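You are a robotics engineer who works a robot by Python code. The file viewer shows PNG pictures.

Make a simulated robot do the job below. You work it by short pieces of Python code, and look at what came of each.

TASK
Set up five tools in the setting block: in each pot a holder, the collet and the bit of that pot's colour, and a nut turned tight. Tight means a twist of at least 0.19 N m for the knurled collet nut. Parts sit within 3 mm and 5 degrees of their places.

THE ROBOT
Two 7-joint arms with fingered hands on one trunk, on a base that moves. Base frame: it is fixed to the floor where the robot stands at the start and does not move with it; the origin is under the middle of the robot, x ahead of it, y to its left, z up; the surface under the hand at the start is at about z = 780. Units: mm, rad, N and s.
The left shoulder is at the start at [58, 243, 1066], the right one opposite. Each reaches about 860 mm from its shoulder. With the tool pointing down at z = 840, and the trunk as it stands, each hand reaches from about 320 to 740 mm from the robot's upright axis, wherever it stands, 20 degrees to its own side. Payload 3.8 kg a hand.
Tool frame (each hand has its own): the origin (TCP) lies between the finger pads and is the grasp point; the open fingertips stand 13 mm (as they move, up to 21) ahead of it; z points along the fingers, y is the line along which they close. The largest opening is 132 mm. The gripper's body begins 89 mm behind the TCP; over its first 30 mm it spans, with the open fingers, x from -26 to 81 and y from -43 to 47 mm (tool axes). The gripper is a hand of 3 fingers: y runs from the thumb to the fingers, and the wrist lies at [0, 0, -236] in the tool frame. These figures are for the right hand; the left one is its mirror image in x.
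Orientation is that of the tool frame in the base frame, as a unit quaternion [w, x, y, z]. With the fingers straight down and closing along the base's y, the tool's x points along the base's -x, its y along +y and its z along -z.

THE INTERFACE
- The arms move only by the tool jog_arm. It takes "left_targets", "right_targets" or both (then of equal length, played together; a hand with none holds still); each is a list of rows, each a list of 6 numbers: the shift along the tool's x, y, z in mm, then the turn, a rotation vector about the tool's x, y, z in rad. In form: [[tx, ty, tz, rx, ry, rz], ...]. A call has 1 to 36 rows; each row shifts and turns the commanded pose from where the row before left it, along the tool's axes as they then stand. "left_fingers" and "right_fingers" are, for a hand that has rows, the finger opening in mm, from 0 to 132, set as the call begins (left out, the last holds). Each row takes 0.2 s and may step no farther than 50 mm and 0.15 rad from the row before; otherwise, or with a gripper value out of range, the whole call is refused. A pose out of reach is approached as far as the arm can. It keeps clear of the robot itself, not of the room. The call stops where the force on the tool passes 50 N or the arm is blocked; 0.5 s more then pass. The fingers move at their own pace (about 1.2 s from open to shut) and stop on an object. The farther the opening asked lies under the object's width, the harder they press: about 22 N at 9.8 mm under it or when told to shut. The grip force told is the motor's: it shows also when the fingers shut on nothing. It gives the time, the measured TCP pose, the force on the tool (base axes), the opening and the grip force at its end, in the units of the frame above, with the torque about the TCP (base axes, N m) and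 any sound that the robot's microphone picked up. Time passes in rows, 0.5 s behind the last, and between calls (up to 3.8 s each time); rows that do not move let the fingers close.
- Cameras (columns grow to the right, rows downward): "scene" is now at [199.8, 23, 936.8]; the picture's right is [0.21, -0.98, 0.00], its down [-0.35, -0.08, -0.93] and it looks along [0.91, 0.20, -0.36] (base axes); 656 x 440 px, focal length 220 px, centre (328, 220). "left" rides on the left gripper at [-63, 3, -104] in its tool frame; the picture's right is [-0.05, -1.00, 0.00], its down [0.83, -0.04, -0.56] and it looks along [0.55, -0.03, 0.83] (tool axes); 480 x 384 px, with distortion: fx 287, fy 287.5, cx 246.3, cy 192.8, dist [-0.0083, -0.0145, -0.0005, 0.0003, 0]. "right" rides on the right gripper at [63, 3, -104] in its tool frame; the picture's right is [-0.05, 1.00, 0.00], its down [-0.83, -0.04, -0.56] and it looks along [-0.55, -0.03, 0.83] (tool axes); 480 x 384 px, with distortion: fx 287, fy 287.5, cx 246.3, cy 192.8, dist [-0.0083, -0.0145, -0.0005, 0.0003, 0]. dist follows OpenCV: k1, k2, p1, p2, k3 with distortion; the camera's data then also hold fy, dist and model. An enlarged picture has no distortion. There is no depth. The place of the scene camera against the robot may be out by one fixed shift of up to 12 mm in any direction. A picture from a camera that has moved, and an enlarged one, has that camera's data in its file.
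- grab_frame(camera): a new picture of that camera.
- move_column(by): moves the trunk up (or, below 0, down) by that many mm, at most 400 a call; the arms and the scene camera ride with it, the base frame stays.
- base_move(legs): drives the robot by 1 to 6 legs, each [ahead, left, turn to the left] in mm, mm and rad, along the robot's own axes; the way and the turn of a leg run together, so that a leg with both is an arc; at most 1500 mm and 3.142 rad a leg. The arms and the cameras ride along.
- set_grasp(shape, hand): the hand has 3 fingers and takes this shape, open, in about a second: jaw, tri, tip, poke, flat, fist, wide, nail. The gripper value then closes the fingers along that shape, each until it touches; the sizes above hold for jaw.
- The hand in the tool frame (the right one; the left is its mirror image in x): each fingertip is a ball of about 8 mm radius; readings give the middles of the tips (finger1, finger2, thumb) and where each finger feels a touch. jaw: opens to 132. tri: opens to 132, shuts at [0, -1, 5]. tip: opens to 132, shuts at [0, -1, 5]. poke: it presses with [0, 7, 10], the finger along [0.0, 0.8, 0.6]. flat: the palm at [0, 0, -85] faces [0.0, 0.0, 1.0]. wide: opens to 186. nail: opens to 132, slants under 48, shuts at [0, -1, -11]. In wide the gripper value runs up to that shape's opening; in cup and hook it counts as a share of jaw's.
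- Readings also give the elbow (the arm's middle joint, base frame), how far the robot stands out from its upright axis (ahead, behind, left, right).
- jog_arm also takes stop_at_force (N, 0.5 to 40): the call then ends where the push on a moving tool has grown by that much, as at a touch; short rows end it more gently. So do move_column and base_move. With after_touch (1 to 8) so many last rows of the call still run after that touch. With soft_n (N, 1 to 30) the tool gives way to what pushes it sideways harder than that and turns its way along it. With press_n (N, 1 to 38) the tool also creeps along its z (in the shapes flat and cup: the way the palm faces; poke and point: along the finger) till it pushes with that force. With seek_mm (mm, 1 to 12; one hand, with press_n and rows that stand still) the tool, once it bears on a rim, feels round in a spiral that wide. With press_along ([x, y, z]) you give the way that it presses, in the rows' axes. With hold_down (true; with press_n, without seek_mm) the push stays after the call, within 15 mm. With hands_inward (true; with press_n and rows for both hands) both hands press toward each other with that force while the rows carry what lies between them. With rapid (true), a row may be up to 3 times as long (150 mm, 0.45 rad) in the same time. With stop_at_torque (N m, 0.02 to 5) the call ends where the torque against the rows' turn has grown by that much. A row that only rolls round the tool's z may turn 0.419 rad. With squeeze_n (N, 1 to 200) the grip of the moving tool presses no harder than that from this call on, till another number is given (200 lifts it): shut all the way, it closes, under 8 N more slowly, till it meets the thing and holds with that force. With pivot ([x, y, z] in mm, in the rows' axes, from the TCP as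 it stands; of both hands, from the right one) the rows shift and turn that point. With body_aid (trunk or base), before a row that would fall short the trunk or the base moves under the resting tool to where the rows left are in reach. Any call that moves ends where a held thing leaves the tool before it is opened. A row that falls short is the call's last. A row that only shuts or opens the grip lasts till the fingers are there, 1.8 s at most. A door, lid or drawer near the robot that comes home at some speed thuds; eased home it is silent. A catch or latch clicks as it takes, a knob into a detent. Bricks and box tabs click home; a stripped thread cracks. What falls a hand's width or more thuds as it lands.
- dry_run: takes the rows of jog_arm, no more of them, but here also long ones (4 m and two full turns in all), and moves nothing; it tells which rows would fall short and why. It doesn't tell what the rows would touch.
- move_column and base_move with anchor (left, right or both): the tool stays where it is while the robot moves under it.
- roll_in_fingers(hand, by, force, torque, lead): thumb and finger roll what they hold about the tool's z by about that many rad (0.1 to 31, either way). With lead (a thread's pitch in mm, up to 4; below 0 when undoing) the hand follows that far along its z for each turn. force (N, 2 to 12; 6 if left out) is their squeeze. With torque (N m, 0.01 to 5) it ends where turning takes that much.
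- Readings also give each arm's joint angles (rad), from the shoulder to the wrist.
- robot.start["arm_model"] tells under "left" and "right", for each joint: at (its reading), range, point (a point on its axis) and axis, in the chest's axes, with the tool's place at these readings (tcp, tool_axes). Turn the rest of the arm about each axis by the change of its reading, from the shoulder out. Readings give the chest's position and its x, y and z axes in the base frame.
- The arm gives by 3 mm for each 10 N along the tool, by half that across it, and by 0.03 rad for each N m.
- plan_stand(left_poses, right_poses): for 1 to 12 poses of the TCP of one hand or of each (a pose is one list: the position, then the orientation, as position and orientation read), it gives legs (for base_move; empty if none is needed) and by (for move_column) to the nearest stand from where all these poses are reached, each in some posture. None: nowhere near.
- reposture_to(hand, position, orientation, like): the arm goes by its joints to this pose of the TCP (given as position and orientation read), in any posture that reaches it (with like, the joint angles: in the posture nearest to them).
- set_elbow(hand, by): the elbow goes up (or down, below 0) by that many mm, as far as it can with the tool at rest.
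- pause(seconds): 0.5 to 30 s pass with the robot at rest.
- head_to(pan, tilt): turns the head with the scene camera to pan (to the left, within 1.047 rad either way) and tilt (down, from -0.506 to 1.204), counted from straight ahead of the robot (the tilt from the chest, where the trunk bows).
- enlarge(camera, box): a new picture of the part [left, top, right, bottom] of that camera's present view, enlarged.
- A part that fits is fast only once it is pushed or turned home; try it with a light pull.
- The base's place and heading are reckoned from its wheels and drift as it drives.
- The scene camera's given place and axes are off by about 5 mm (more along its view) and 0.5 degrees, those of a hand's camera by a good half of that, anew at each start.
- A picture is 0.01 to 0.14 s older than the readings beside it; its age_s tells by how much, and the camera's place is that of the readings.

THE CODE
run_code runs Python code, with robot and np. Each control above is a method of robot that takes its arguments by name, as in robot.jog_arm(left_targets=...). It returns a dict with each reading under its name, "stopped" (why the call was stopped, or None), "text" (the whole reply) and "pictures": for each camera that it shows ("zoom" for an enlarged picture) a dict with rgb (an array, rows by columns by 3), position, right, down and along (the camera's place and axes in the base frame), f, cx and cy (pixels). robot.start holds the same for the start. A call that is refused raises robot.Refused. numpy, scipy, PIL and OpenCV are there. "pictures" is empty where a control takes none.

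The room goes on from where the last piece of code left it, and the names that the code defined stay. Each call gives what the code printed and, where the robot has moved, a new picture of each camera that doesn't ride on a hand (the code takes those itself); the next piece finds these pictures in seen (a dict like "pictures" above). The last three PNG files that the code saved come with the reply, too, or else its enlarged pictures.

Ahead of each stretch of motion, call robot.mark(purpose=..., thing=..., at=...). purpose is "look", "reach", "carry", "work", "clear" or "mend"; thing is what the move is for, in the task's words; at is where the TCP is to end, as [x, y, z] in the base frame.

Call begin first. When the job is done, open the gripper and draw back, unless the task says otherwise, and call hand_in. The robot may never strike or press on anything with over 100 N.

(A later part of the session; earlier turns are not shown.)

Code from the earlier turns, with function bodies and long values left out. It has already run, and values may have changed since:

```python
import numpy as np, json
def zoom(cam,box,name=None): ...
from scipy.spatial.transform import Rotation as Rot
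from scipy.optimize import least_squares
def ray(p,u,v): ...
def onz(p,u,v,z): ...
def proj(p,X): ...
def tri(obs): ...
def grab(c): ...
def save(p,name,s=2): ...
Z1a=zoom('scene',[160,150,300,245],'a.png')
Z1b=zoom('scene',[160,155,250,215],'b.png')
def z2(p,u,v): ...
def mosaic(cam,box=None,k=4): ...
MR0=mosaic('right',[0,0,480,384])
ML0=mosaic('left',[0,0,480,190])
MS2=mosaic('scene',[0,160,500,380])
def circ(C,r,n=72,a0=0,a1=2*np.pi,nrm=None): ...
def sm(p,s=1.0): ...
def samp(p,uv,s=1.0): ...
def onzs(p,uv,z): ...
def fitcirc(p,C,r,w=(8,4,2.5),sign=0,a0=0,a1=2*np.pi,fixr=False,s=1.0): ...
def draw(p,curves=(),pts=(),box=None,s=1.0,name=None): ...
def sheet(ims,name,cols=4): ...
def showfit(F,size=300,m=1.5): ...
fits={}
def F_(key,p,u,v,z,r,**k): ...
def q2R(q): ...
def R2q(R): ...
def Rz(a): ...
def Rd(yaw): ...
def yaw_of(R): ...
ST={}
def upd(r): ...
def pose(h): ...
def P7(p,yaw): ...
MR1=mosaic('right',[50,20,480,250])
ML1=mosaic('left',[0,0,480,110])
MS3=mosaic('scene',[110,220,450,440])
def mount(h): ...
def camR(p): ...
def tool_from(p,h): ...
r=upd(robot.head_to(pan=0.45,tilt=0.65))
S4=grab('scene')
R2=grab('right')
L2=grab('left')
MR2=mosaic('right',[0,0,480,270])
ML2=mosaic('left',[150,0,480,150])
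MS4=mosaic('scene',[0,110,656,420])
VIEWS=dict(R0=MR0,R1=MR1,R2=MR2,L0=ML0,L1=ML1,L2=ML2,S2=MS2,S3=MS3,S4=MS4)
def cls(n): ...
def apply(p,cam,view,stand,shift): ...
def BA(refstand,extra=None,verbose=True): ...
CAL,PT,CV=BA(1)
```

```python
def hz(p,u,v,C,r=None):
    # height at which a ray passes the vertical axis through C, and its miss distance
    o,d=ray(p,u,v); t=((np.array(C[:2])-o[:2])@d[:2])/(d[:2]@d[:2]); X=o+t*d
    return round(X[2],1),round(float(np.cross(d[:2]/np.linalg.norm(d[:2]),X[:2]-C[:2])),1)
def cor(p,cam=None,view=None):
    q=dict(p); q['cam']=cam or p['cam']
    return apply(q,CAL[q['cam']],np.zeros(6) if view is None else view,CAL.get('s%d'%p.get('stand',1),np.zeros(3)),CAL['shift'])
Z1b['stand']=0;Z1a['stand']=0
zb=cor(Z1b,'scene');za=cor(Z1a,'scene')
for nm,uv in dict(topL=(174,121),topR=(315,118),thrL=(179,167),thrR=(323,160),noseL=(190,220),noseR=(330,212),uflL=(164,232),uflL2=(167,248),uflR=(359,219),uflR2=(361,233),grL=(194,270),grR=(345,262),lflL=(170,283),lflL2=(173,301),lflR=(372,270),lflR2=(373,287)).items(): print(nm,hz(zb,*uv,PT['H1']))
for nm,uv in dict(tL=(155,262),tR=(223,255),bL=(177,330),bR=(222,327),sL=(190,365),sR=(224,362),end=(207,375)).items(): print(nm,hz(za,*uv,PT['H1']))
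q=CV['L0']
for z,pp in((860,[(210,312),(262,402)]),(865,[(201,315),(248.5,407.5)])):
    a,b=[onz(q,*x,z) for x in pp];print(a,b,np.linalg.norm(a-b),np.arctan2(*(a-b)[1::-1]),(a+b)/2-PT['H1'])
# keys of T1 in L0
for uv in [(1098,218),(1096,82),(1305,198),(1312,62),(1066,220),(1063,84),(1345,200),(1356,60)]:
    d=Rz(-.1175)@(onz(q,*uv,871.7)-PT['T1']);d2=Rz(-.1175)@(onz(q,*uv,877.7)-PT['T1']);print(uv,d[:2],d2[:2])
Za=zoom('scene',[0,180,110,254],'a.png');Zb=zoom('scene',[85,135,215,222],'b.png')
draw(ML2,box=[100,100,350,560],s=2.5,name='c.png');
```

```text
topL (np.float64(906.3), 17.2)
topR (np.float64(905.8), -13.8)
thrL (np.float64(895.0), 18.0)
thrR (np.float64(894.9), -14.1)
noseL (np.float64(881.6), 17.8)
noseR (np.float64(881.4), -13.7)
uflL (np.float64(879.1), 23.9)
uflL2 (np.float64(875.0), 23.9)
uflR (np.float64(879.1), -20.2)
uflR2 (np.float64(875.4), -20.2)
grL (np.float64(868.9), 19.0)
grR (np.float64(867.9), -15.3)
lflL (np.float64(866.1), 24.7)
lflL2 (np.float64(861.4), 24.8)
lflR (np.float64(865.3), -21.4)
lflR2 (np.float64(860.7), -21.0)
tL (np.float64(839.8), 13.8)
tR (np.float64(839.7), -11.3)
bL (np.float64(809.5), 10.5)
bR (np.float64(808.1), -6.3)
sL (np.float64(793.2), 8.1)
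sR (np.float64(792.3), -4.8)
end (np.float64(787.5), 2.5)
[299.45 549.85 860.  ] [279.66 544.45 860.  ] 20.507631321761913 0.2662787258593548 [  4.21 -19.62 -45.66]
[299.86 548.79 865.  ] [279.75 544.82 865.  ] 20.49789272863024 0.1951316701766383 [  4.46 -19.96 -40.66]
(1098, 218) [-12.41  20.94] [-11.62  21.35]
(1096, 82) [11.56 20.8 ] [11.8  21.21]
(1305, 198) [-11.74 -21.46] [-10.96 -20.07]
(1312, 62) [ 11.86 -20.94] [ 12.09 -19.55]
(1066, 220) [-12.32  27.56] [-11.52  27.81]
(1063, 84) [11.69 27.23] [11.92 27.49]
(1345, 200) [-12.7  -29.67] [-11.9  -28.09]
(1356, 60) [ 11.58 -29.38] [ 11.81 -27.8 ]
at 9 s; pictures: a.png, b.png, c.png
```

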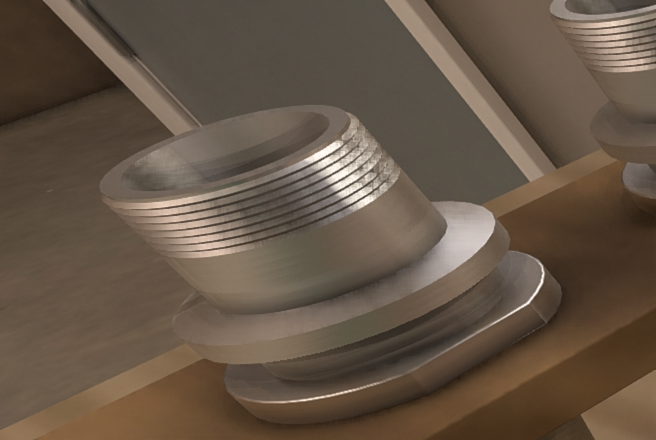

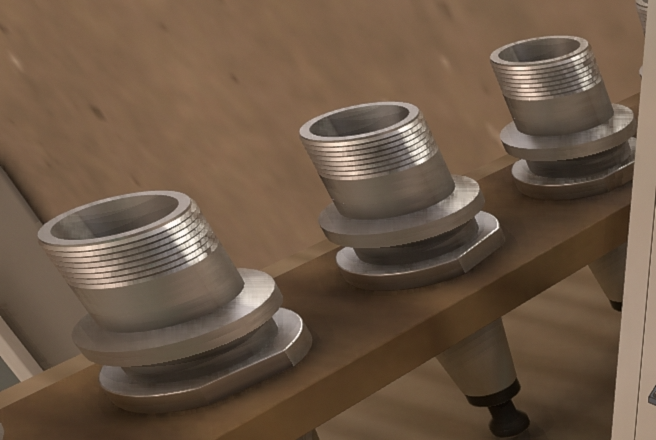

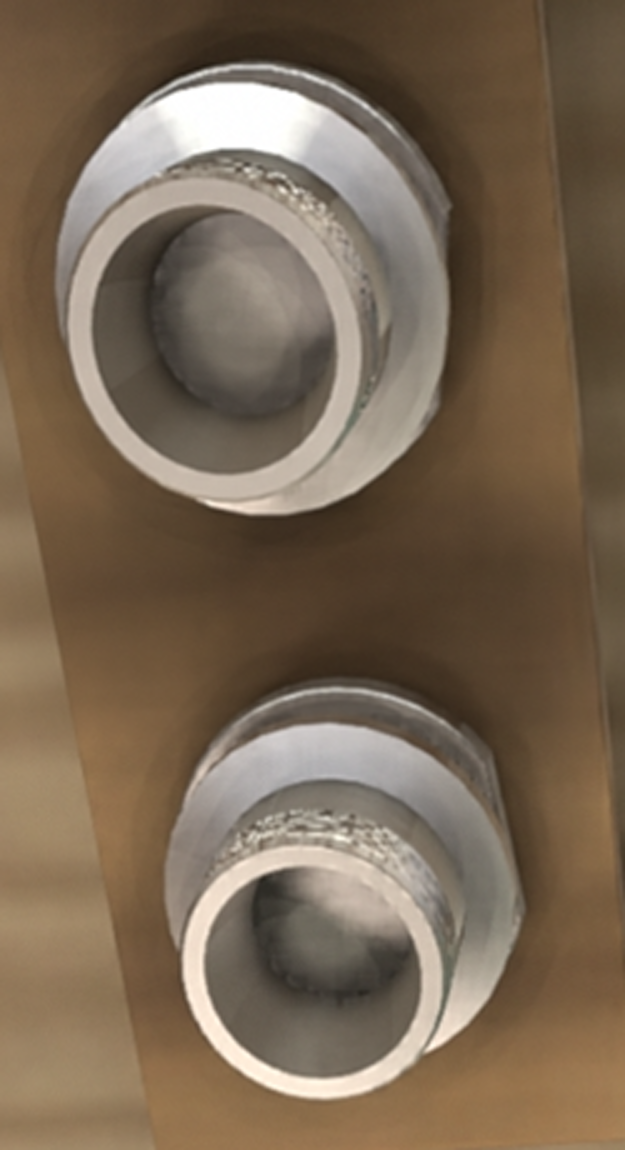

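```python
DIR=np.array([np.cos(.1175),np.sin(.1175),0])
for i in (3,4,5): PT['H%d'%i]=PT['H1']+DIR*67.8*(i-1)
for Z in (Za,Zb): Z.update(cam='scene',stand=1)
qa=cor(Za,view=CAL['vS4']);qb=cor(Zb,view=CAL['vS4'])
HALF=np.arccos(20.4/23)
def holder_curves(C,yaw):
    C=np.array(C);o=[circ(C,12.75,40),circ(C-[0,0,26.5],22,50)]
    for dz in(40.5,45.3):
        c=circ([0,0,0],23,90);c[:,1]=c[:,1].clip(-20.4,20.4);o.append(c@Rz(yaw).T+C-[0,0,dz])
    o.append(np.array([[sx*10.6,sy*20.4,-z] for sx in(-1,1) for sy in(-1,1) for z in np.linspace(40.5,45.3,6)])@Rz(yaw).T+C)
    return o
for nm,q,uvs in (('H1',qa,[(428,392),(547,324)]),('H2',qb,[(216,393),(296,366)]),('H3',qb,[(463,272),(505,241)])):
    F=fitcirc(q,PT[nm],12.75,w=(6,3,2),sign=1);print(nm,F['C']-PT[nm],F['r'])
    for uv,s in zip(uvs,(1,-1)):
        d=onz(q,*uv,860.4)-PT[nm];print('  ',d,np.hypot(*d[:2]),np.arctan2(d[1],d[0])+np.pi/2+s*HALF)
for nm,uvs in (('H1',[(470,722),(523,912)]),('H2',[(451,207),(440,405)])):
    for uv,s in zip(uvs,(-1,1)):
        d=onz(CV['L2'],100+uv[0]/2.5,100+uv[1]/2.5,860.4 if s<0 else 865)-PT[nm];print(nm,'L2',d,np.hypot(*d[:2]),np.arctan2(d[1],d[0])+np.pi/2+s*HALF)

def cur(h):
    p,R=pose(h); pc,Rc=tool_from(grab(h),h)
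    return (p+pc)/2,Rot.from_matrix([R,Rc]).mean().as_matrix()
def smooth(pts,blend):
    pts=[np.array(p,float) for p in pts];out=[pts[0]]
    for i in range(1,len(pts)-1):
        a,b,c=pts[i-1],pts[i],pts[i+1];la,lc=np.linalg.norm((b-a)[:3]),np.linalg.norm((c-b)[:3])
        bl=blend[i-1] if hasattr(blend,'__len__') else blend
        s=b+(a-b)*min(bl/max(la,1e-6),1 if i==1 else .5);e=b+(c-b)*min(bl/max(lc,1e-6),1 if i==len(pts)-2 else .5)
        out+=[(1-t)**2*s+2*t*(1-t)*b+t*t*e for t in np.linspace(0,1,14)]
    return np.array(out+[pts[-1]])
def plan(h,wps,blend=40,vmax=42,n=None,start=None,tilt=None):
    """wps: [x,y,z,yaw] (+ optional lean rotvec x,y); returns rows and the poses"""
    p0,R0_=start or cur(h)
    y0=yaw_of(R0_); y0+=2*np.pi*np.round((YAW[h]-y0)/(2*np.pi))
    l0=Rot.from_matrix(R0_@Rd(y0).T).as_rotvec()
    W=[np.r_[p0,y0,l0[:2]]]+[np.r_[w,[0,0]][:6] for w in wps]
    C=smooth(W,blend);d=np.diff(C,axis=0)
    cost=np.maximum(np.linalg.norm(d[:,:3],axis=1)/vmax,np.linalg.norm(d[:,3:],axis=1)/0.135)+1e-9
    s=np.r_[0,np.cumsum(cost)];T=s[-1]
    N=n or int(np.ceil(T+1.6))
    wgt=np.minimum(1,np.minimum(np.arange(N)+.6,np.arange(N)[::-1]+.45)/1.3);u=np.cumsum(wgt)/wgt.sum()*T
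    X=np.stack([np.interp(u,s,C[:,k]) for k in range(6)],1)
    rows=[];p,R=p0,R0_
    for x in X:
        Rn=Rot.from_rotvec([x[4],x[5],0]).as_matrix()@Rd(x[3])
        rows.append([float(v) for v in np.r_[R.T@(x[:3]-p),Rot.from_matrix(R.T@Rn).as_rotvec()]]);p,R=x[:3],Rn
    return rows,X
YAW={'left':0.,'right':0.}
def dry(h,wps,**k):
    rows,X=plan(h,wps,**k);print(h,len(rows),robot.dry_run(**{h+'_targets':rows})['text'][:600])
dry('right',[[400,-40,1190,-1.4],[430,-210,1080,-3.02]])
dry('left',[[285,567,990,.23],[285,567,898,.23],[285,567,1000,.23],[345,330,1000,.12],[388,-45,1000,.12],[388,-45,910,.12]])
dry('left',[[400,580,1000,.23],[556,599,1000,.23],[556,599,898,.23],[556,599,1000,.23],[345,560,1000,.12],[344,332,1000,.12],[344,332,910,.12]])
```

```text
H1 [-0.19  1.06  0.  ] 12.844356508603992
   [ -5.83 -21.28 -45.26] 22.06499855725717 0.2125760653602819
   [ 14.39 -17.79 -45.26] 22.885344515832386 0.2000327493319985
H2 [0.14 1.14 0.  ] 12.82105073518835
   [ -7.87 -15.14 -45.26] 17.063740063311496 0.0006563377754832955
   [  9.55 -21.02 -45.26] 23.0880734619021 -0.05377923799807077
H3 [0.47 1.35 0.  ] 12.763217841737687
   [ -2.07 -20.88 -45.26] 20.98653435394289 0.3810884671940153
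   [ 17.9  -13.8  -45.26] 22.602636648482992 0.43421706495749973
H1 L2 [ 17.9  -15.09 -45.26] 23.41009323639633 0.39008137768608736
H1 L2 [ -4.85 -22.31 -40.66] 22.83047647783118 0.26616548035313453
H2 L2 [  8.91 -21.03 -45.26] 22.838895245472813 -0.07912480309828579
H2 L2 [-11.57 -19.98 -40.66] 23.0840267978196 -0.04489440823029295
right 24 every row is in reach
right fingertips at the last pose, as now bent (base frame): [[449.0, -283.0, 1074.0], [426.0, -286.0, 1074.0], [420.0, -137.0, 1075.0]]
left 26 left hand would fall short: row 15, 16, 17, 18, 19, 20, 21, 22, 23, 24 (row 15: the arm would meet the other arm; short by 7.0 mm and 0.0 rad; another posture of the arm reaches the last pose; with body_aid the robot looks for a place from which the rows are in reach)
left fingertips at the last pose, as now bent (base frame): [[391.0, 29.0, 905.0], [368.0, 26.0, 905.0], [397.0, -120.0, 906.0]]
left 24 left hand would fall short: row 8, 9 (row 8: joint 1, 2 at its end (1 is at the shoulder); short by 5.0 mm and 0.0 rad; another posture of the arm reaches the last pose; with body_aid the robot looks for a place from which the rows are in reach)
left fingertips at the last pose, as now bent (base frame): [[347.0, 406.0, 905.0], [324.0, 403.0, 905.0], [353.0, 257.0, 906.0]]
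at 9 s; pictures: scene
```

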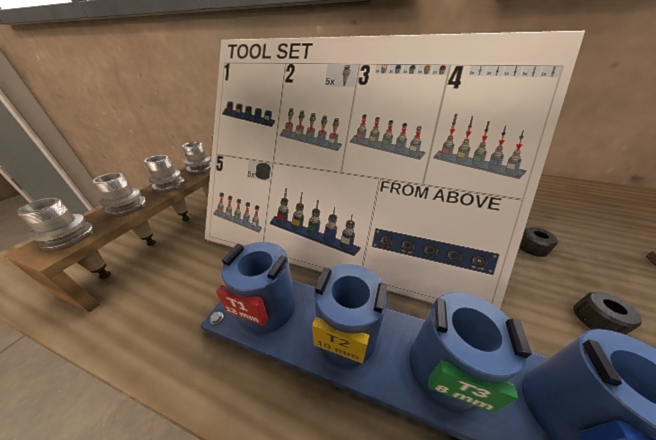

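```python
def brief(r,h):
    p,R=pose(h)
    print(h,'t',r['time_s'],'pos',p,'yaw %.3f'%yaw_of(R),'lean',np.round(R[:2,2],3).tolist(),'F',r[h+'_contact_force'],'M',r[h+'_moment'],'w',r[h+'_grip_width'],'gf',r[h+'_finger_force'],'stopped',r['stopped'])
    known=('time_s','left_','right_','trunk','robot x','stands','chest','head')
    for l in r['text'].split('\n'):
        if not l.startswith(known) or 'touch' in l: print('   |',l)
def go(h,wps,fingers=None,blend=40,vmax=42,n=None,pre=(),post=(),start=None,check=True,**kw):
    rows,X=plan(h,wps,blend=blend,vmax=vmax,n=n,start=start)
    rows=list(pre)+rows+list(post)
    if check:
        d=robot.dry_run(**{h+'_targets':rows})['text']
        if not d.startswith('every row'): print('NOT RUN:',d[:500]); raise RuntimeError('reach')
    a={h+'_targets':rows}
    if fingers is not None: a[h+'_fingers']=fingers
    r=upd(robot.jog_arm(**a,**kw)); YAW[h]=float(X[-1,3]); brief(r,h); return r
def go2(lw,rw,lf=None,rf=None,blend=40):
    n=max(len(plan('left',lw,blend)[0]),len(plan('right',rw,blend)[0]))
    lr,LX=plan('left',lw,blend,n=n);rr,RX=plan('right',rw,blend,n=n)
    d=robot.dry_run(left_targets=lr,right_targets=rr)['text']
    if not d.startswith('every row'): print('NOT RUN:',d[:700]); raise RuntimeError('reach')
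    a=dict(left_targets=lr,right_targets=rr)
    if lf is not None:a['left_fingers']=lf
    if rf is not None:a['right_fingers']=rf
    r=upd(robot.jog_arm(**a));YAW['left']=float(LX[-1,3]);YAW['right']=float(RX[-1,3]);brief(r,'left');brief(r,'right');return r
robot.mark(purpose='reach',thing='holder',at=[285,567,935])
r=go2([[285,567,1010,.22],[285,567,935,.22]],[[400,-40,1190,-1.4],[430,-210,1080,-3.02]],lf=60,blend=70)
print(r['text'])
L3=grab('left');R3=grab('right');save(L3,'a.png');save(R3,'b.png')
```

```text
left t 14.0 pos [285.3 566.9 934.1] yaw 0.214 lean [-0.004, -0.002] F [0.8, 0.1, -0.6] M [-0.01, -0.03, -0.03] w 59.7 gf 0.1 stopped None
   | left joints allow a turn about the tool's z of: [2.269, -3.665]
   | right joints allow a turn about the tool's z of: [4.014, -1.92]
right t 14.0 pos [ 428.6 -211.5 1078.5] yaw -3.021 lean [0.0, -0.002] F [-0.3, 0.1, 0.5] M [-0.01, 0.02, -0.04] w 132.0 gf 0.1 stopped None
   | left joints allow a turn about the tool's z of: [2.269, -3.665]
   | right joints allow a turn about the tool's z of: [4.014, -1.92]
time_s: 14.0
left_position: [285.3, 566.9, 934.1]
left_orientation: [-0.002, -0.107, 0.994, -0.001]
left_contact_force: [0.8, 0.1, -0.6]
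left_moment: [-0.01, -0.03, -0.03]
left_grip_width: 59.7
left_finger_force: 0.1
left_shape: jaw
left_fingertips: [[-11.7, 37.8, 5.6], [11.9, 38.2, 5.0], [0.5, -38.9, 4.0]]
left_joint angles: [-0.295, 1.44, 0.463, 2.332, -1.616, 1.655, -0.737]
left_elbow: [26.8, 718.0, 1150.9]
right_position: [428.6, -211.5, 1078.5]
right_orientation: [0.001, 0.998, 0.06, 0.0]
right_contact_force: [-0.3, 0.1, 0.5]
right_moment: [-0.01, 0.02, -0.04]
right_grip_width: 132.0
right_finger_force: 0.1
right_shape: jaw
right_fingertips: [[12.1, 73.8, 4.5], [-11.3, 75.2, 4.2], [0.5, -75.2, 4.0]]
right_joint angles: [1.785, 1.667, -1.403, 1.95, -1.234, 1.604, -1.023]
right_elbow: [176.4, -373.5, 1296.6]
left joints allow a turn about the tool's z of: [2.269, -3.665]
right joints allow a turn about the tool's z of: [4.014, -1.92]
trunk travel left (down, up): [-476.0, 6.0]
robot x, y, heading: [37.5, 152.4, 0.004]
stands out: [477.0, 280.0, 635.0, 600.0]
chest position: [28.5, 152.0, 1177.6]
chest axes: [[0.9882, 0.0, -0.153], [0.0, 1.0, -0.0001], [0.153, 0.0001, 0.9882]]
head pan, tilt: [0.449, 0.649]
at 14 s; pictures: scene, a.png, b.png
```

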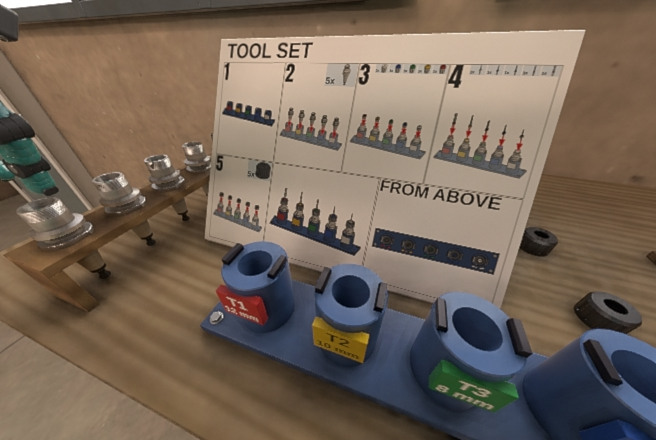

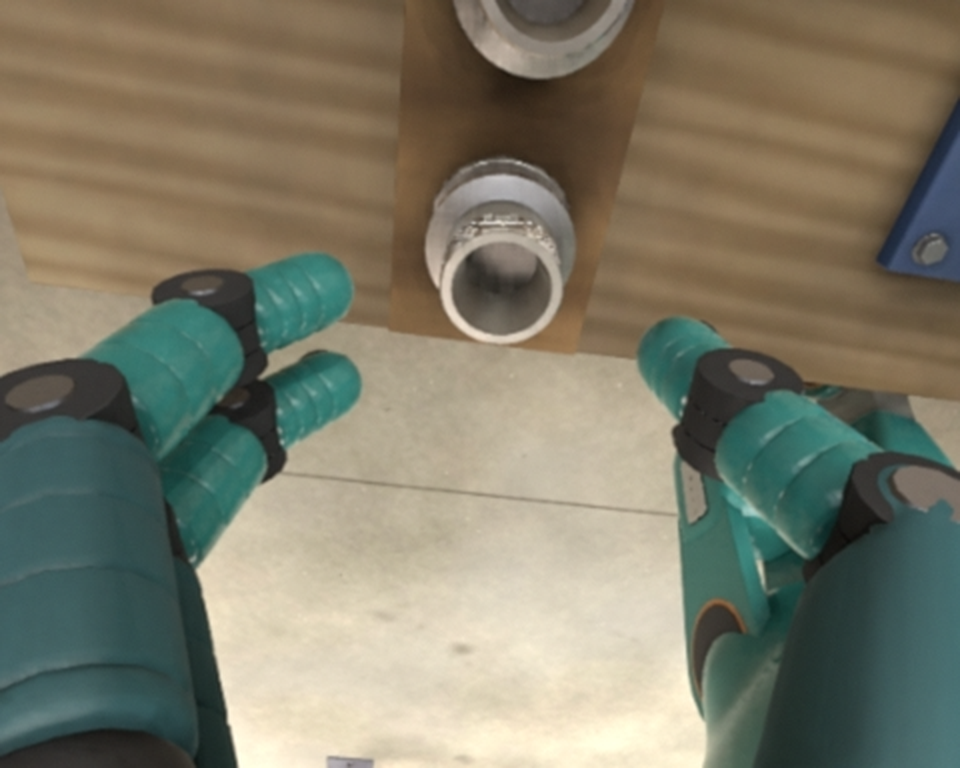

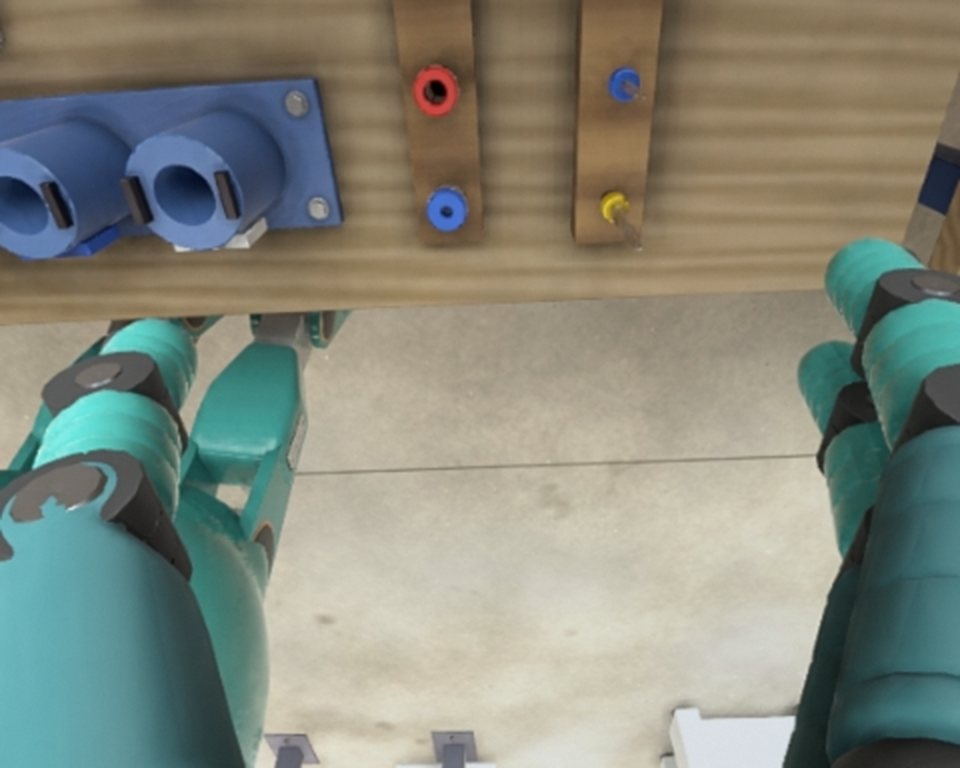

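```python
ML3=mosaic('left',[110,60,380,240]);MR3=mosaic('right',[0,20,480,230])
for M in(ML3,MR3):M['stand']=1
VIEWS.update(L3=ML3,R3=MR3)
def sph_curve(q,C,r,n=60):
    v=np.array(C)-q['position'];d=np.linalg.norm(v);v/=d
    return circ(np.array(C)-v*r*r/d,r*np.sqrt(1-r*r/d/d),n,nrm=v)
ims=[]
for h,M in(('left',ML3),('right',MR3)):
    p,R=tool_from(M,h);q=cor(M)
    for t in ST[h+'_fingertips']:
        C=p+R@np.array(t);c=proj(q,C)[0]
        ims.append(draw(q,[sph_curve(q,C,8)],[c],[c[0]-130,c[1]-130,c[0]+130,c[1]+130],1.5))
sheet(ims,'a.png',3)
F=fitcirc(ML3,PT['H1'],12.75,w=(20,6,3),sign=1);fits[('H1','L3')]=F;print(F['C'],F['r'],F['err'])
for n in('T5','T4'):
    F=fitcirc(MR3,PT[n],16.3,w=(22,6,3),sign=1);fits[(n,'R3')]=F;print(n,F['C'],F['r'],F['err'],F['n'])
C=fits[('H1','L3')]['C'];c=proj(ML3,C)[0]
draw(ML3,holder_curves(C,.22),box=[c[0]-200,c[1]-300,c[0]+200,c[1]+150],s=2.2,name='b.png');
```

```text
[288.33 566.13 905.66] 12.638441947051563 0.20074162402131598
T5 [393.57 -47.83 871.7 ] 16.277614495190598 0.19415327055606668 90
T4 [382.6   46.17 871.7 ] 16.263473048509752 0.16959738653330422 67
at 14 s; pictures: a.png, b.png
```

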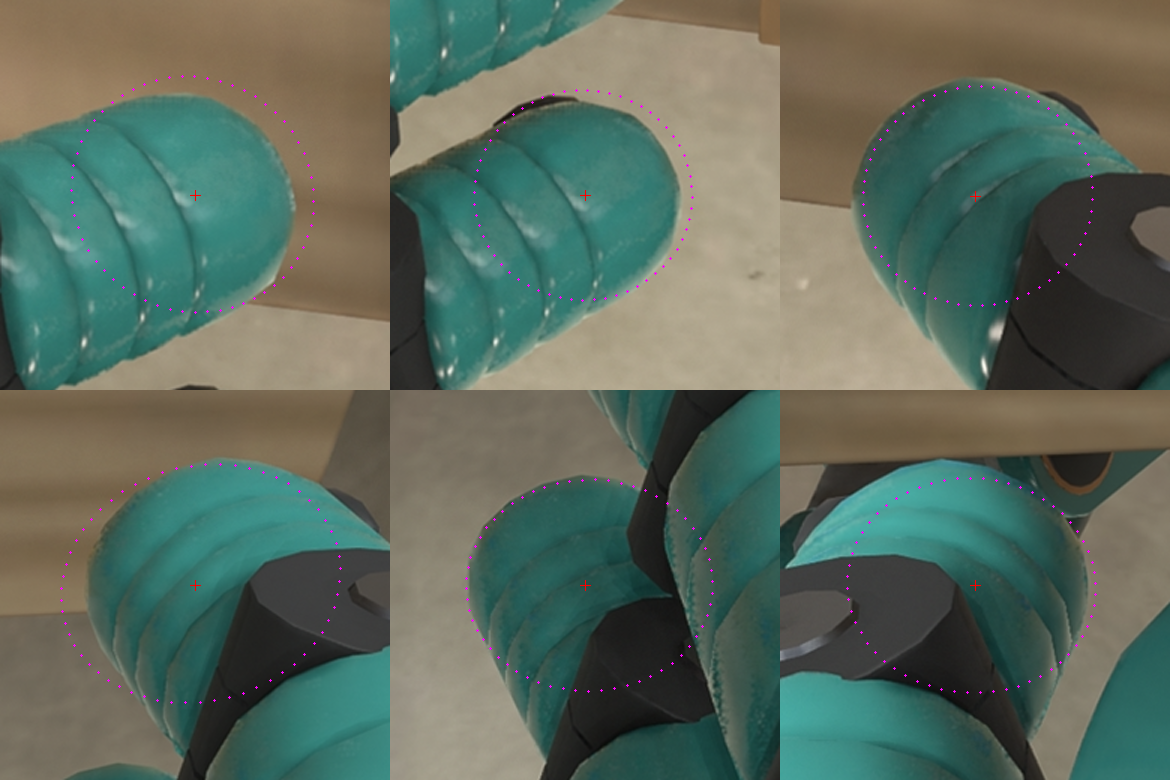

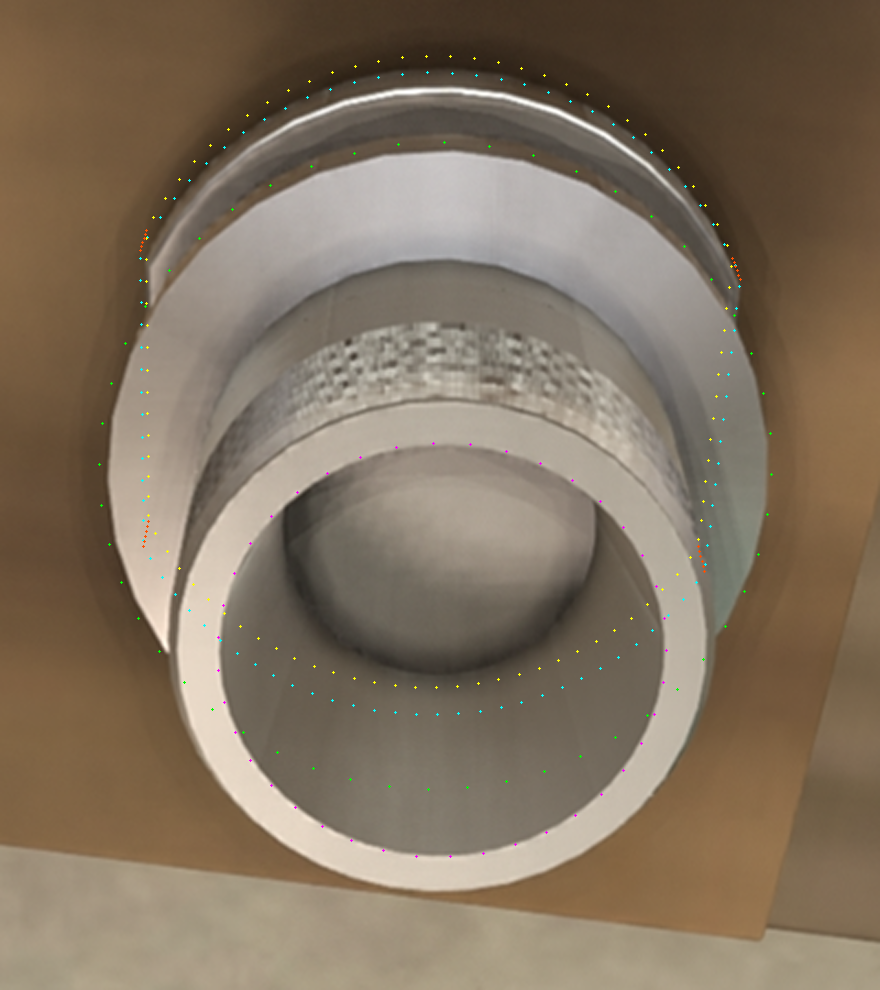

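```python
CAL,PT2,CV=BA(1,verbose=False);PT.update(PT2)
for k in('left','right','scene','shift','block','rH','zH','zn','H1','H2','vL3','vR3'):print(k,np.round(CAL[k],4).tolist())
def intool(p,h,X):
    t,R=tool_from(p,h);return R.T@(np.array(X)-t)
def circ_by_size(q,F,r):
    """3D centre from the picture point and the apparent size (true radius r), in camera q"""
    o,d=ray(q,*F['uv']);return o+d*np.linalg.norm(F['C']-F['p']['position'])*r/F['r']
X=circ_by_size(cor(ML3),fits[('H1','L3')],CAL['rH'][0]);print(X,intool(ML3,'left',X))
```

```text
left [-1.0383, 0.74, 0.2211, -0.001, -0.005, 0.0031]
right [-1.7951, 1.7446, 1.1, -0.0009, -0.0011, -0.003]
scene [-2.4659, -1.6767, 8.4108, 0.0008, -0.0093, -0.003]
shift [3.9468, 4.8678, -2.6815]
block [367.8037, 143.6435, 871.3432, 0.1185, 95.0721]
rH [12.7866]
zH [904.7158]
zn [810.4527]
H1 [286.1881, 567.0406]
H2 [353.679, 575.1294]
vL3 [-0.1708, -0.2398, 0.2221, -0.0002, 0.0002, 0.0001]
vR3 [-0.1448, 0.0332, -0.0682, -0.0001, 0.0002, -0.0]
[286.35 567.3  904.4 ] [-2.07 -0.48 29.36]
at 14 s; pictures: none, as the robot has not moved
```

```python
def ease(n):
    w=np.minimum(1,np.minimum(np.arange(n)+.7,np.arange(n)[::-1]+.45)/1.3);return w/w.sum()
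def relrows(d,n,lead=True):
    """tool-frame step d=(x,y,z[,rz]); the sideways part and the turn come in the first rows"""
    d=np.r_[d,0][:4];w=ease(n);m=max(1,(n+1)//2) if lead else n
    wl=np.r_[np.ones(m)/m,np.zeros(n-m)] if lead else w
    rows=[];a=0
    for i in range(n):
        v=Rz(-a)@np.array([d[0]*wl[i],d[1]*wl[i],d[2]*w[i]]);rows.append([float(x) for x in(*v,0,0,d[3]*wl[i])]);a+=d[3]*wl[i]
    return rows
def jog(h,rows,fingers=None,**kw):
    a={h+'_targets':[[float(x) for x in r] for r in rows]}
    if fingers is not None:a[h+'_fingers']=fingers
    r=upd(robot.jog_arm(**a,**kw));YAW[h]-=sum(x[5] for x in rows);brief(r,h);return r
def brief(r,h):
    p,R=pose(h)
    print(h,'t',r['time_s'],'pos',p,'yaw %.3f'%yaw_of(R),'lean',np.round(R[:2,2],3).tolist(),'F',r[h+'_contact_force'],'M',r[h+'_moment'],'w',r[h+'_grip_width'],'gf',r[h+'_finger_force'],'stopped',r['stopped'])
    known=('time_s','left_','right_','trunk','robot x','stands','chest','head','left joints allow','right joints allow')
    for l in r['text'].split('\n'):
        if not l.startswith(known) or 'touch' in l: print('   |',l)
Z6=[[0.]*6]
robot.mark(purpose='reach',thing='holder',at=[286.5,566,898])
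jog('left',relrows([-1.5,-1.6,36.3],3))
r=jog('left',Z6,fingers=0,squeeze_n=20)
print(r['left_fingertips'])
ML4=mosaic('left',[170,110,330,260],k=3);ML4['stand']=1;save(ML4,'a.png',1.5)
zoom('scene',[0,150,140,260],'b.png');
```

```text
left t 15.0 pos [287.5 566.2 898.5] yaw 0.214 lean [-0.002, -0.0] F [-0.6, 0.1, 0.3] M [0.06, -0.02, -0.01] w 59.7 gf 0.0 stopped None
left t 16.9 pos [289.4 564.2 898.9] yaw 0.214 lean [-0.002, -0.0] F [1.3, -1.4, 0.4] M [0.04, 0.04, 0.03] w 22.8 gf 13.8 stopped None
   | left_touch: [[-6.8, 15.2, 5.7], [8.3, 16.0, 4.9], [1.3, -14.0, 3.8]]
[[-12.0, 20.6, 4.7], [11.8, 20.1, 4.5], [-0.3, -19.9, 4.0]]
at 17 s; pictures: scene, a.png, b.png
```

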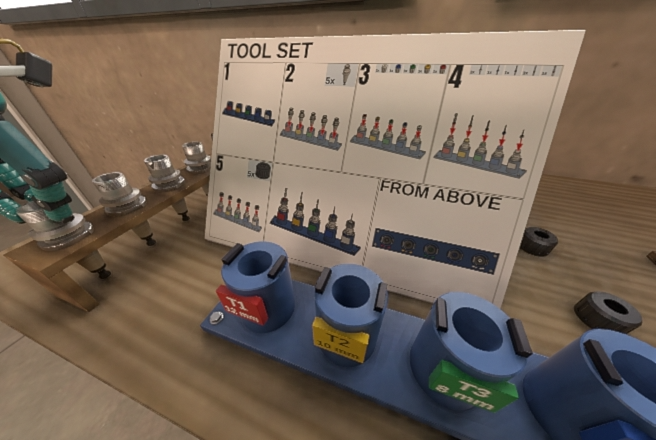

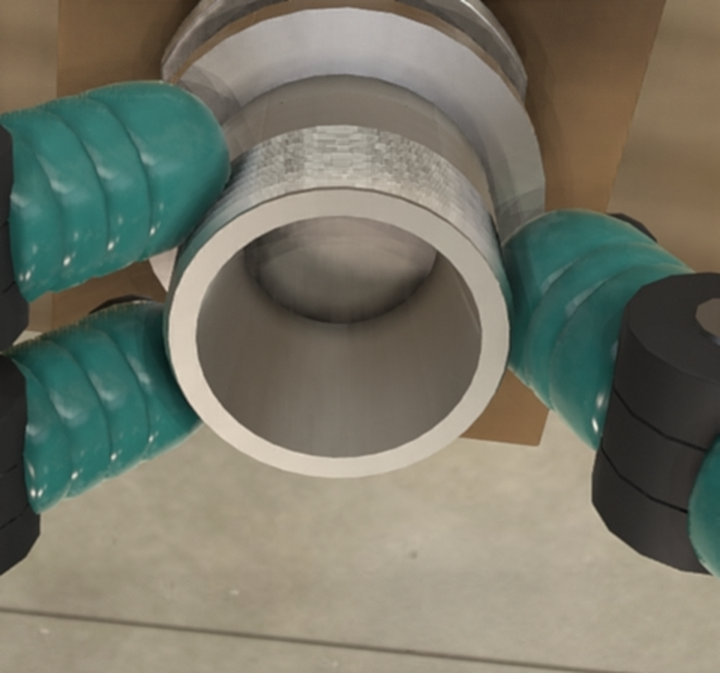

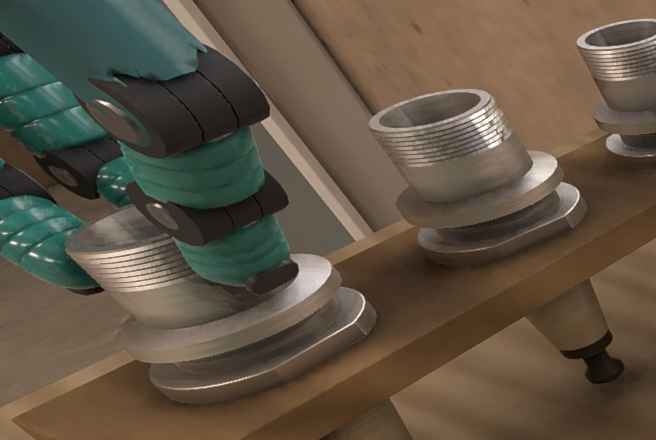

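```python
F=fitcirc(ML4,onz(ML4,339/1.5,338/1.5,904),12.75,w=(10,5,3),sign=1);X=circ_by_size(cor(ML4),F,12.78);print('in tool',intool(ML4,'left',X),F['err'])
GRIP0=intool(ML4,'left',X)
BY=0.1185
robot.mark(purpose='carry',thing='holder',at=[390,-47,990])
p0,_=cur('left')
go('left',[[p0[0],p0[1],1003,.215],[347,330,1006,BY],[390,-47,1006,BY],[390,-47,990,BY]],blend=[22,80,16],vmax=40)
robot.mark(purpose='look',thing='holder over pot T5',at=[390,-47,990])
upd(robot.head_to(pan=0.08,tilt=0.70))
L5=grab('left');R5=grab('right');save(L5,'a.png');save(R5,'b.png')
```

```text
in tool [-0.53  1.96 -6.94] 0.22792438641929375
left t 22.1 pos [392.5 -44.6 987.3] yaw 0.126 lean [-0.002, 0.004] F [1.0, -0.2, -5.9] M [-0.03, -0.02, -0.01] w 22.5 gf 19.5 stopped None
   | left_touch: [[-7.8, 13.3, 5.3], [9.9, 15.8, 5.0], [0.2, -14.5, 4.6]]
at 23 s; pictures: scene, a.png, b.png
```

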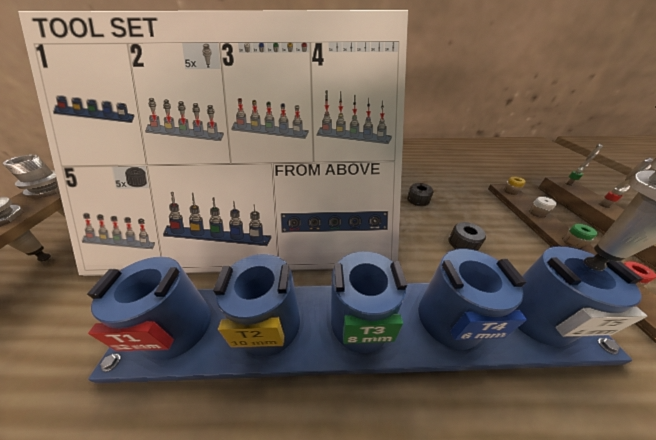

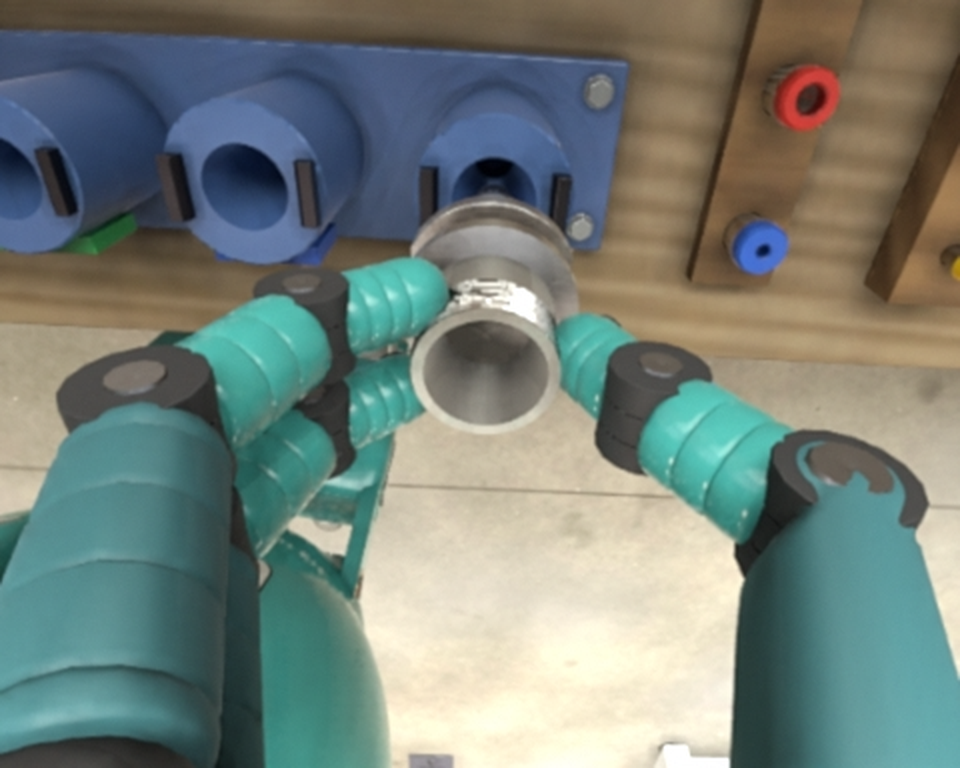

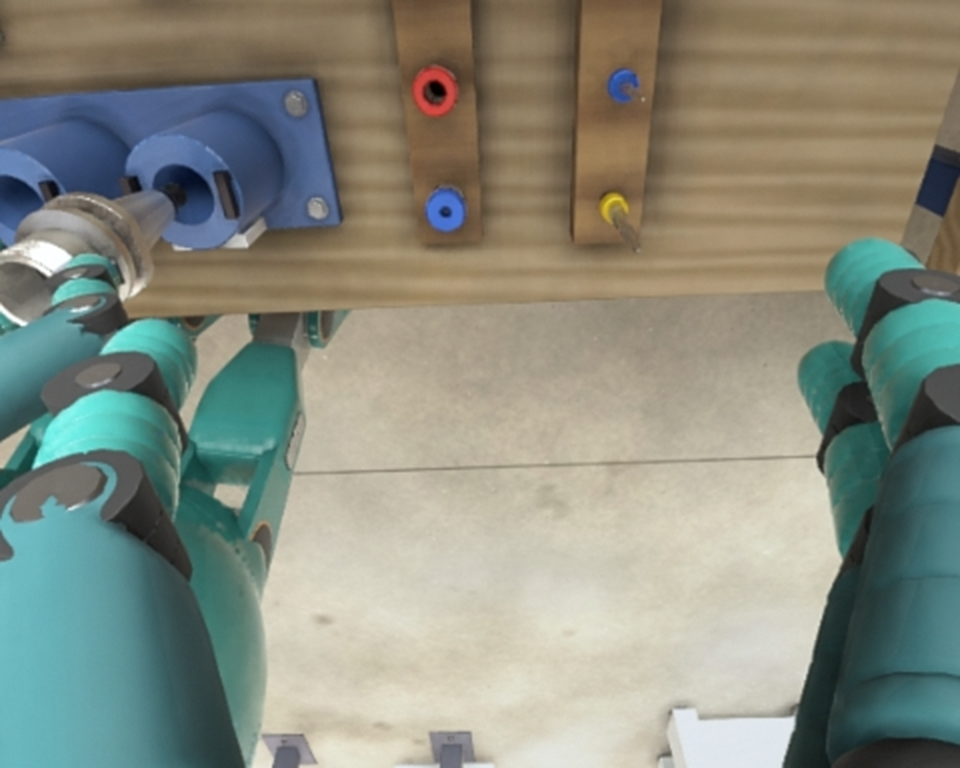

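```python
ML5=mosaic('left',[0,40,330,230]);MR5=mosaic('right',[0,60,160,180],k=3);MS5=mosaic('scene',[90,150,656,330])
for M in(ML5,MR5,MS5):M['stand']=1
VIEWS.update(L5=ML5,S5=MS5)
def refit(M,name,C,r,key=None,**k):
    q=cor(M);uv=proj(q,C)[0];C0=onz(M,*uv,C[2]);r0=r*np.linalg.norm(C0-M['position'])/np.linalg.norm(np.array(C)-q['position'])
    k.setdefault('w',(16,6,3));k.setdefault('sign',1)
    F=fitcirc(M,C0,r0,**k)
    if key: fits[(name,key)]=F
    F['X']=circ_by_size(q,F,r);F['Xz']=onz(q,*F['uv'],C[2])
    print(name,'by size',F['X'],'on z',F['Xz'][:2],'d',(F['Xz']-C)[:2],'err %.2f n %d'%(F['err'],F['n']));return F
fs=[refit(ML5,'T4',PT['T4'],16.3,'L5'),refit(ML5,'T5',PT['T5'],16.3,a0=-1.1,a1=1.3,fixr=True)]
for n in('T1','T2','T3','T4'):fs.append(refit(MS5,n,PT[n],16.3,'S5'))
t,R=tool_from(ML5,'left');fs.append(refit(ML5,'top',t+R@GRIP0,12.78));top=fs[-1]['X'];print(intool(ML5,'left',top))
sheet([showfit(F,240) for F in fs],'a.png')
ims=[]
for M,s in((MR5,2),(MS5,1.6)):
    q=cor(M);c=proj(q,top-[0,0,60])[0]
    ims.append(draw(q,holder_curves(top,BY)+[circ(top-[0,0,118],4,20),circ(PT['T5'],16.3,40)],box=[c[0]-200,c[1]-250,c[0]+200,c[1]+250],s=s))
sheet(ims,'b.png')
```

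```text
T4 by size [377.54  48.17 871.06] on z [377.64  48.07] d [-1.4  -1.17] err 0.24 n 90
T5 by size [388.71 -46.   871.35] on z [388.71 -46.  ] d [-1.57 -0.83] err 0.22 n 90
T1 by size [345.86 332.1  872.05] on z [346.26 332.84] d [0.94 0.39] err 0.24 n 90
T2 by size [357.05 237.76 872.03] on z [357.49 238.07] d [0.93 0.02] err 0.23 n 90
T3 by size [368.16 143.4  872.12] on z [368.72 143.28] d [ 0.91 -0.36] err 0.02 n 90
T4 by size [379.09  49.34 872.46] on z [379.97  48.5 ] d [ 0.93 -0.74] err 0.05 n 90
top by size [388.82 -44.1  994.66] on z [389.67 -43.97] d [-0.83  0.89] err 0.69 n 90
[ 1.03  2.92 -5.62]
at 23 s; pictures: a.png, b.png
```

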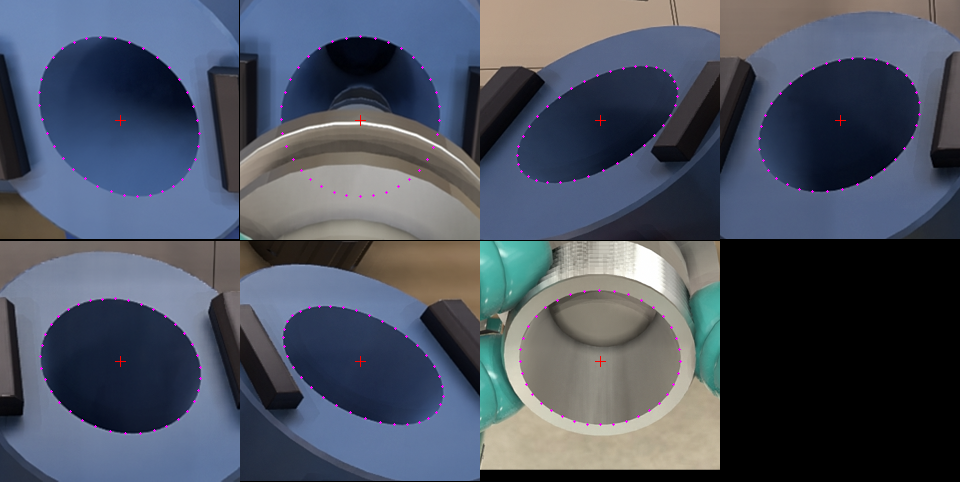

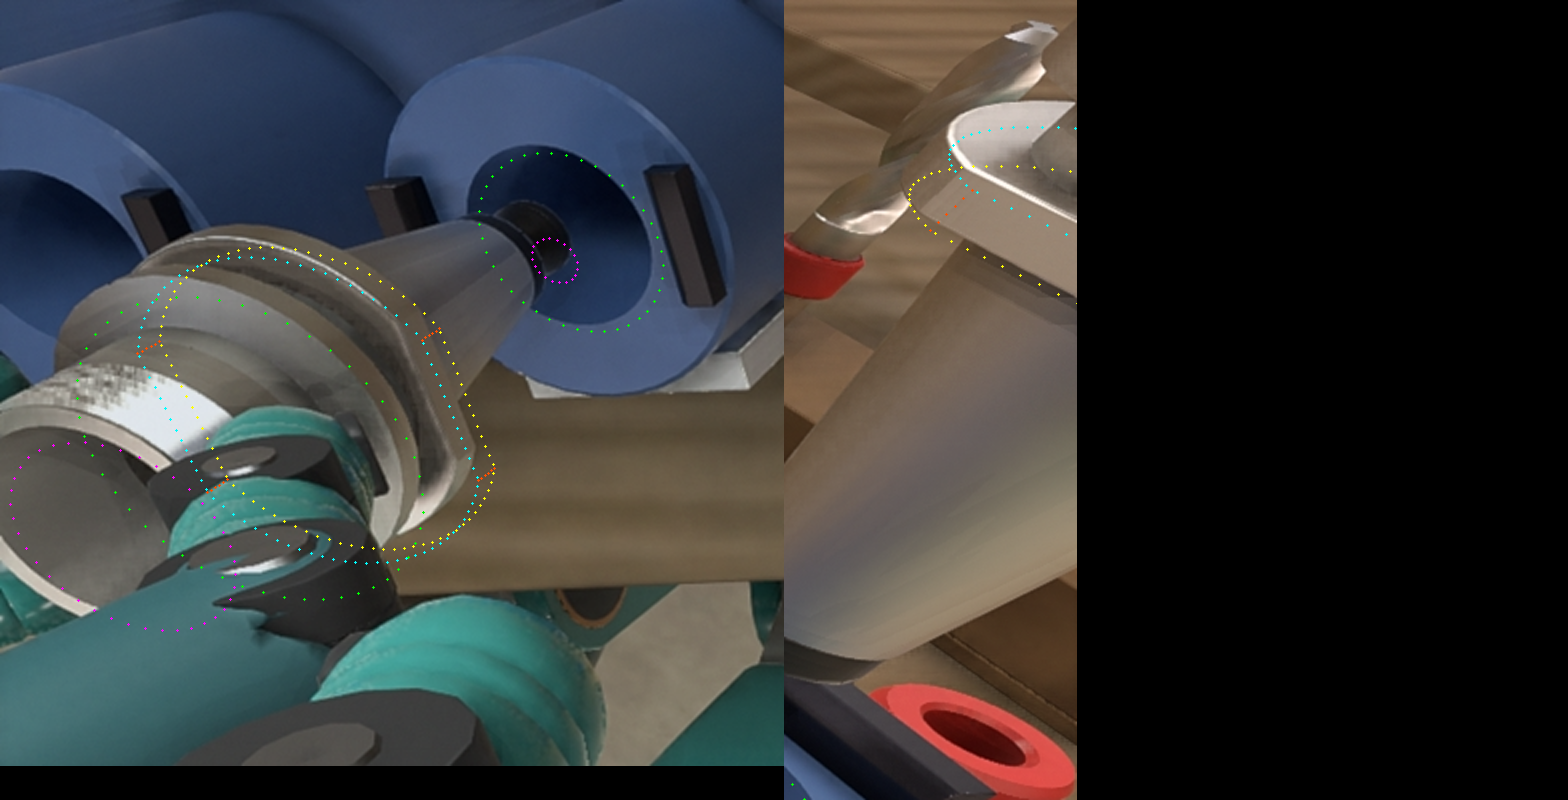

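```python
def b2t(h,d): return pose(h)[1].T@np.array(d,float)
robot.mark(purpose='carry',thing='holder',at=[389.5,-47,910])
jog('left',relrows(np.r_[b2t('left',[-0.8,-2.0,-64]),0.005],4))
r=jog('left',[[0,0,4,0,0,0]]*5,stop_at_force=8)
Zs=zoom('scene',[520,200,656,300],'a.png');Zr=zoom('right',[20,50,170,170],'b.png');Zl=zoom('left',[170,90,330,230],'c.png')
```

```text
left t 24.7 pos [392.  -47.  924.6] yaw 0.118 lean [-0.002, 0.004] F [-0.6, 0.4, -4.7] M [0.01, 0.01, -0.02] w 21.9 gf 19.6 stopped None
   | left_touch: [[-7.4, 14.3, 4.3], [9.7, 16.3, 4.5], [0.7, -14.2, 3.9]]
left t 26.5 pos [392.1 -48.8 910.9] yaw 0.120 lean [-0.0, 0.002] F [-0.7, 1.8, -2.4] M [-0.01, 0.0, -0.03] w 22.0 gf 19.8 stopped stopped in row 5 (left hand): the force on the tool changed by as much as was asked; the commanded pose now lies on the row's line, as far along as the tool got
   | left_touch: [[-8.7, 14.0, 4.6], [10.5, 15.8, 5.3], [0.8, -13.6, 3.8]]
   | stopped in row 5 (left hand): the force on the tool changed by as much as was asked; the commanded pose now lies on the row's line, as far along as the tool got
at 26 s; pictures: scene, a.png, b.png, c.png
```

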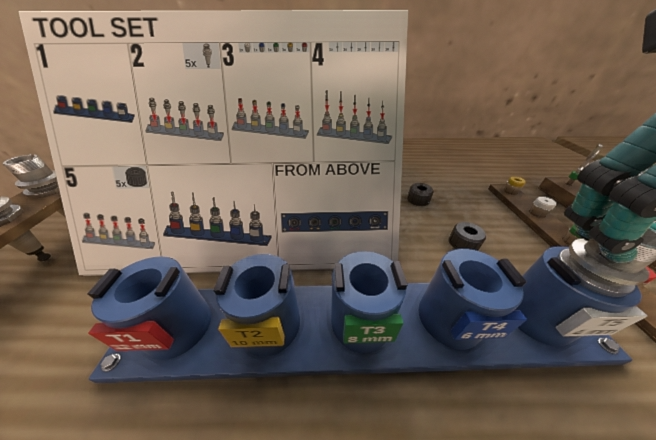

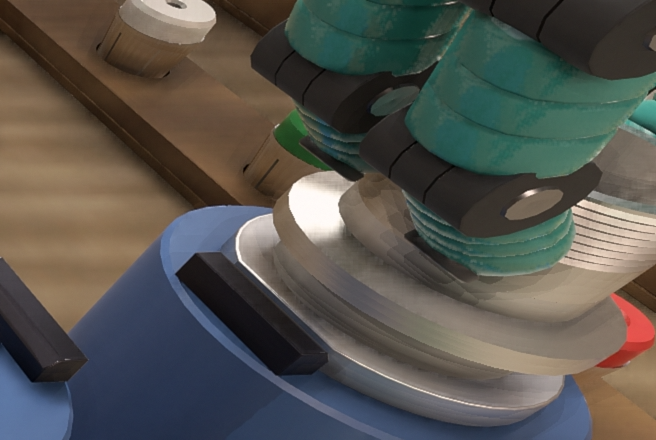

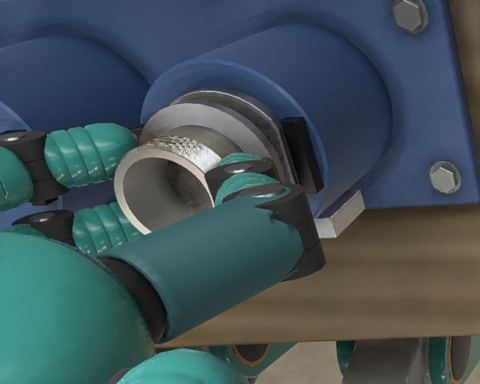

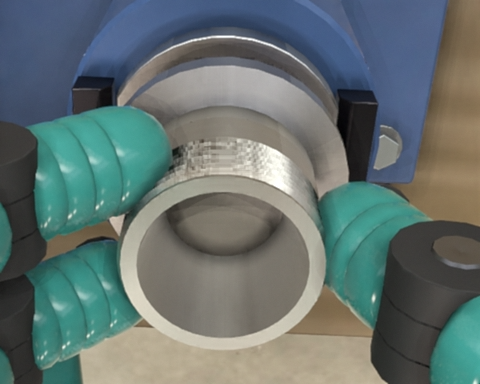

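```python
def release(h,w,up,thing,n=2):
    p,_=pose(h);robot.mark(purpose='clear',thing=thing,at=[float(p[0]),float(p[1]),float(p[2]+up)])
    return jog(h,Z6+relrows([0,0,-up],n),fingers=w)
release('left',56,34,'holder')
Zs=zoom('scene',[520,200,656,300],'a.png')
PT['H2']=np.array([353.9,575.1,904.6])
robot.mark(purpose='reach',thing='holder',at=[354,574,935])
go('left',[[375,60,965,BY],[345,400,965,.05],[354,573.5,950,-.055],[354,573.5,935,-.055]],blend=[60,80,12],vmax=46)
def look_holder(C,yaw,name='b.png'):
    M=mosaic('left',[170,60,330,188],k=3);M['stand']=1
    F=refit(M,'holder',np.array(C),12.78,w=(20,8,3));X=F['X'];c=proj(M,F['C'])[0];q=cor(M)
    draw(q,holder_curves(X,yaw)[2:],s=2,name=name);d=intool(M,'left',X);print('in tool',d);return M,q,X,d
M,q,X,d=look_holder(PT['H2'],-.055)
```

```text
left t 28.5 pos [391.3 -47.5 944.2] yaw 0.118 lean [-0.0, 0.004] F [0.0, 0.5, -1.1] M [-0.03, -0.01, 0.01] w 55.3 gf 0.1 stopped None
left t 32.1 pos [354.6 573.5 933.1] yaw -0.060 lean [-0.004, 0.0] F [0.3, 0.4, 0.4] M [0.0, -0.01, 0.01] w 55.3 gf 0.0 stopped None
holder by size [355.97 574.46 906.03] on z [355.3  574.48] d [ 1.4  -0.62] err 0.21 n 90
in tool [-0.8   1.7  27.89]
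at 32 s; pictures: scene, a.png, b.png
```

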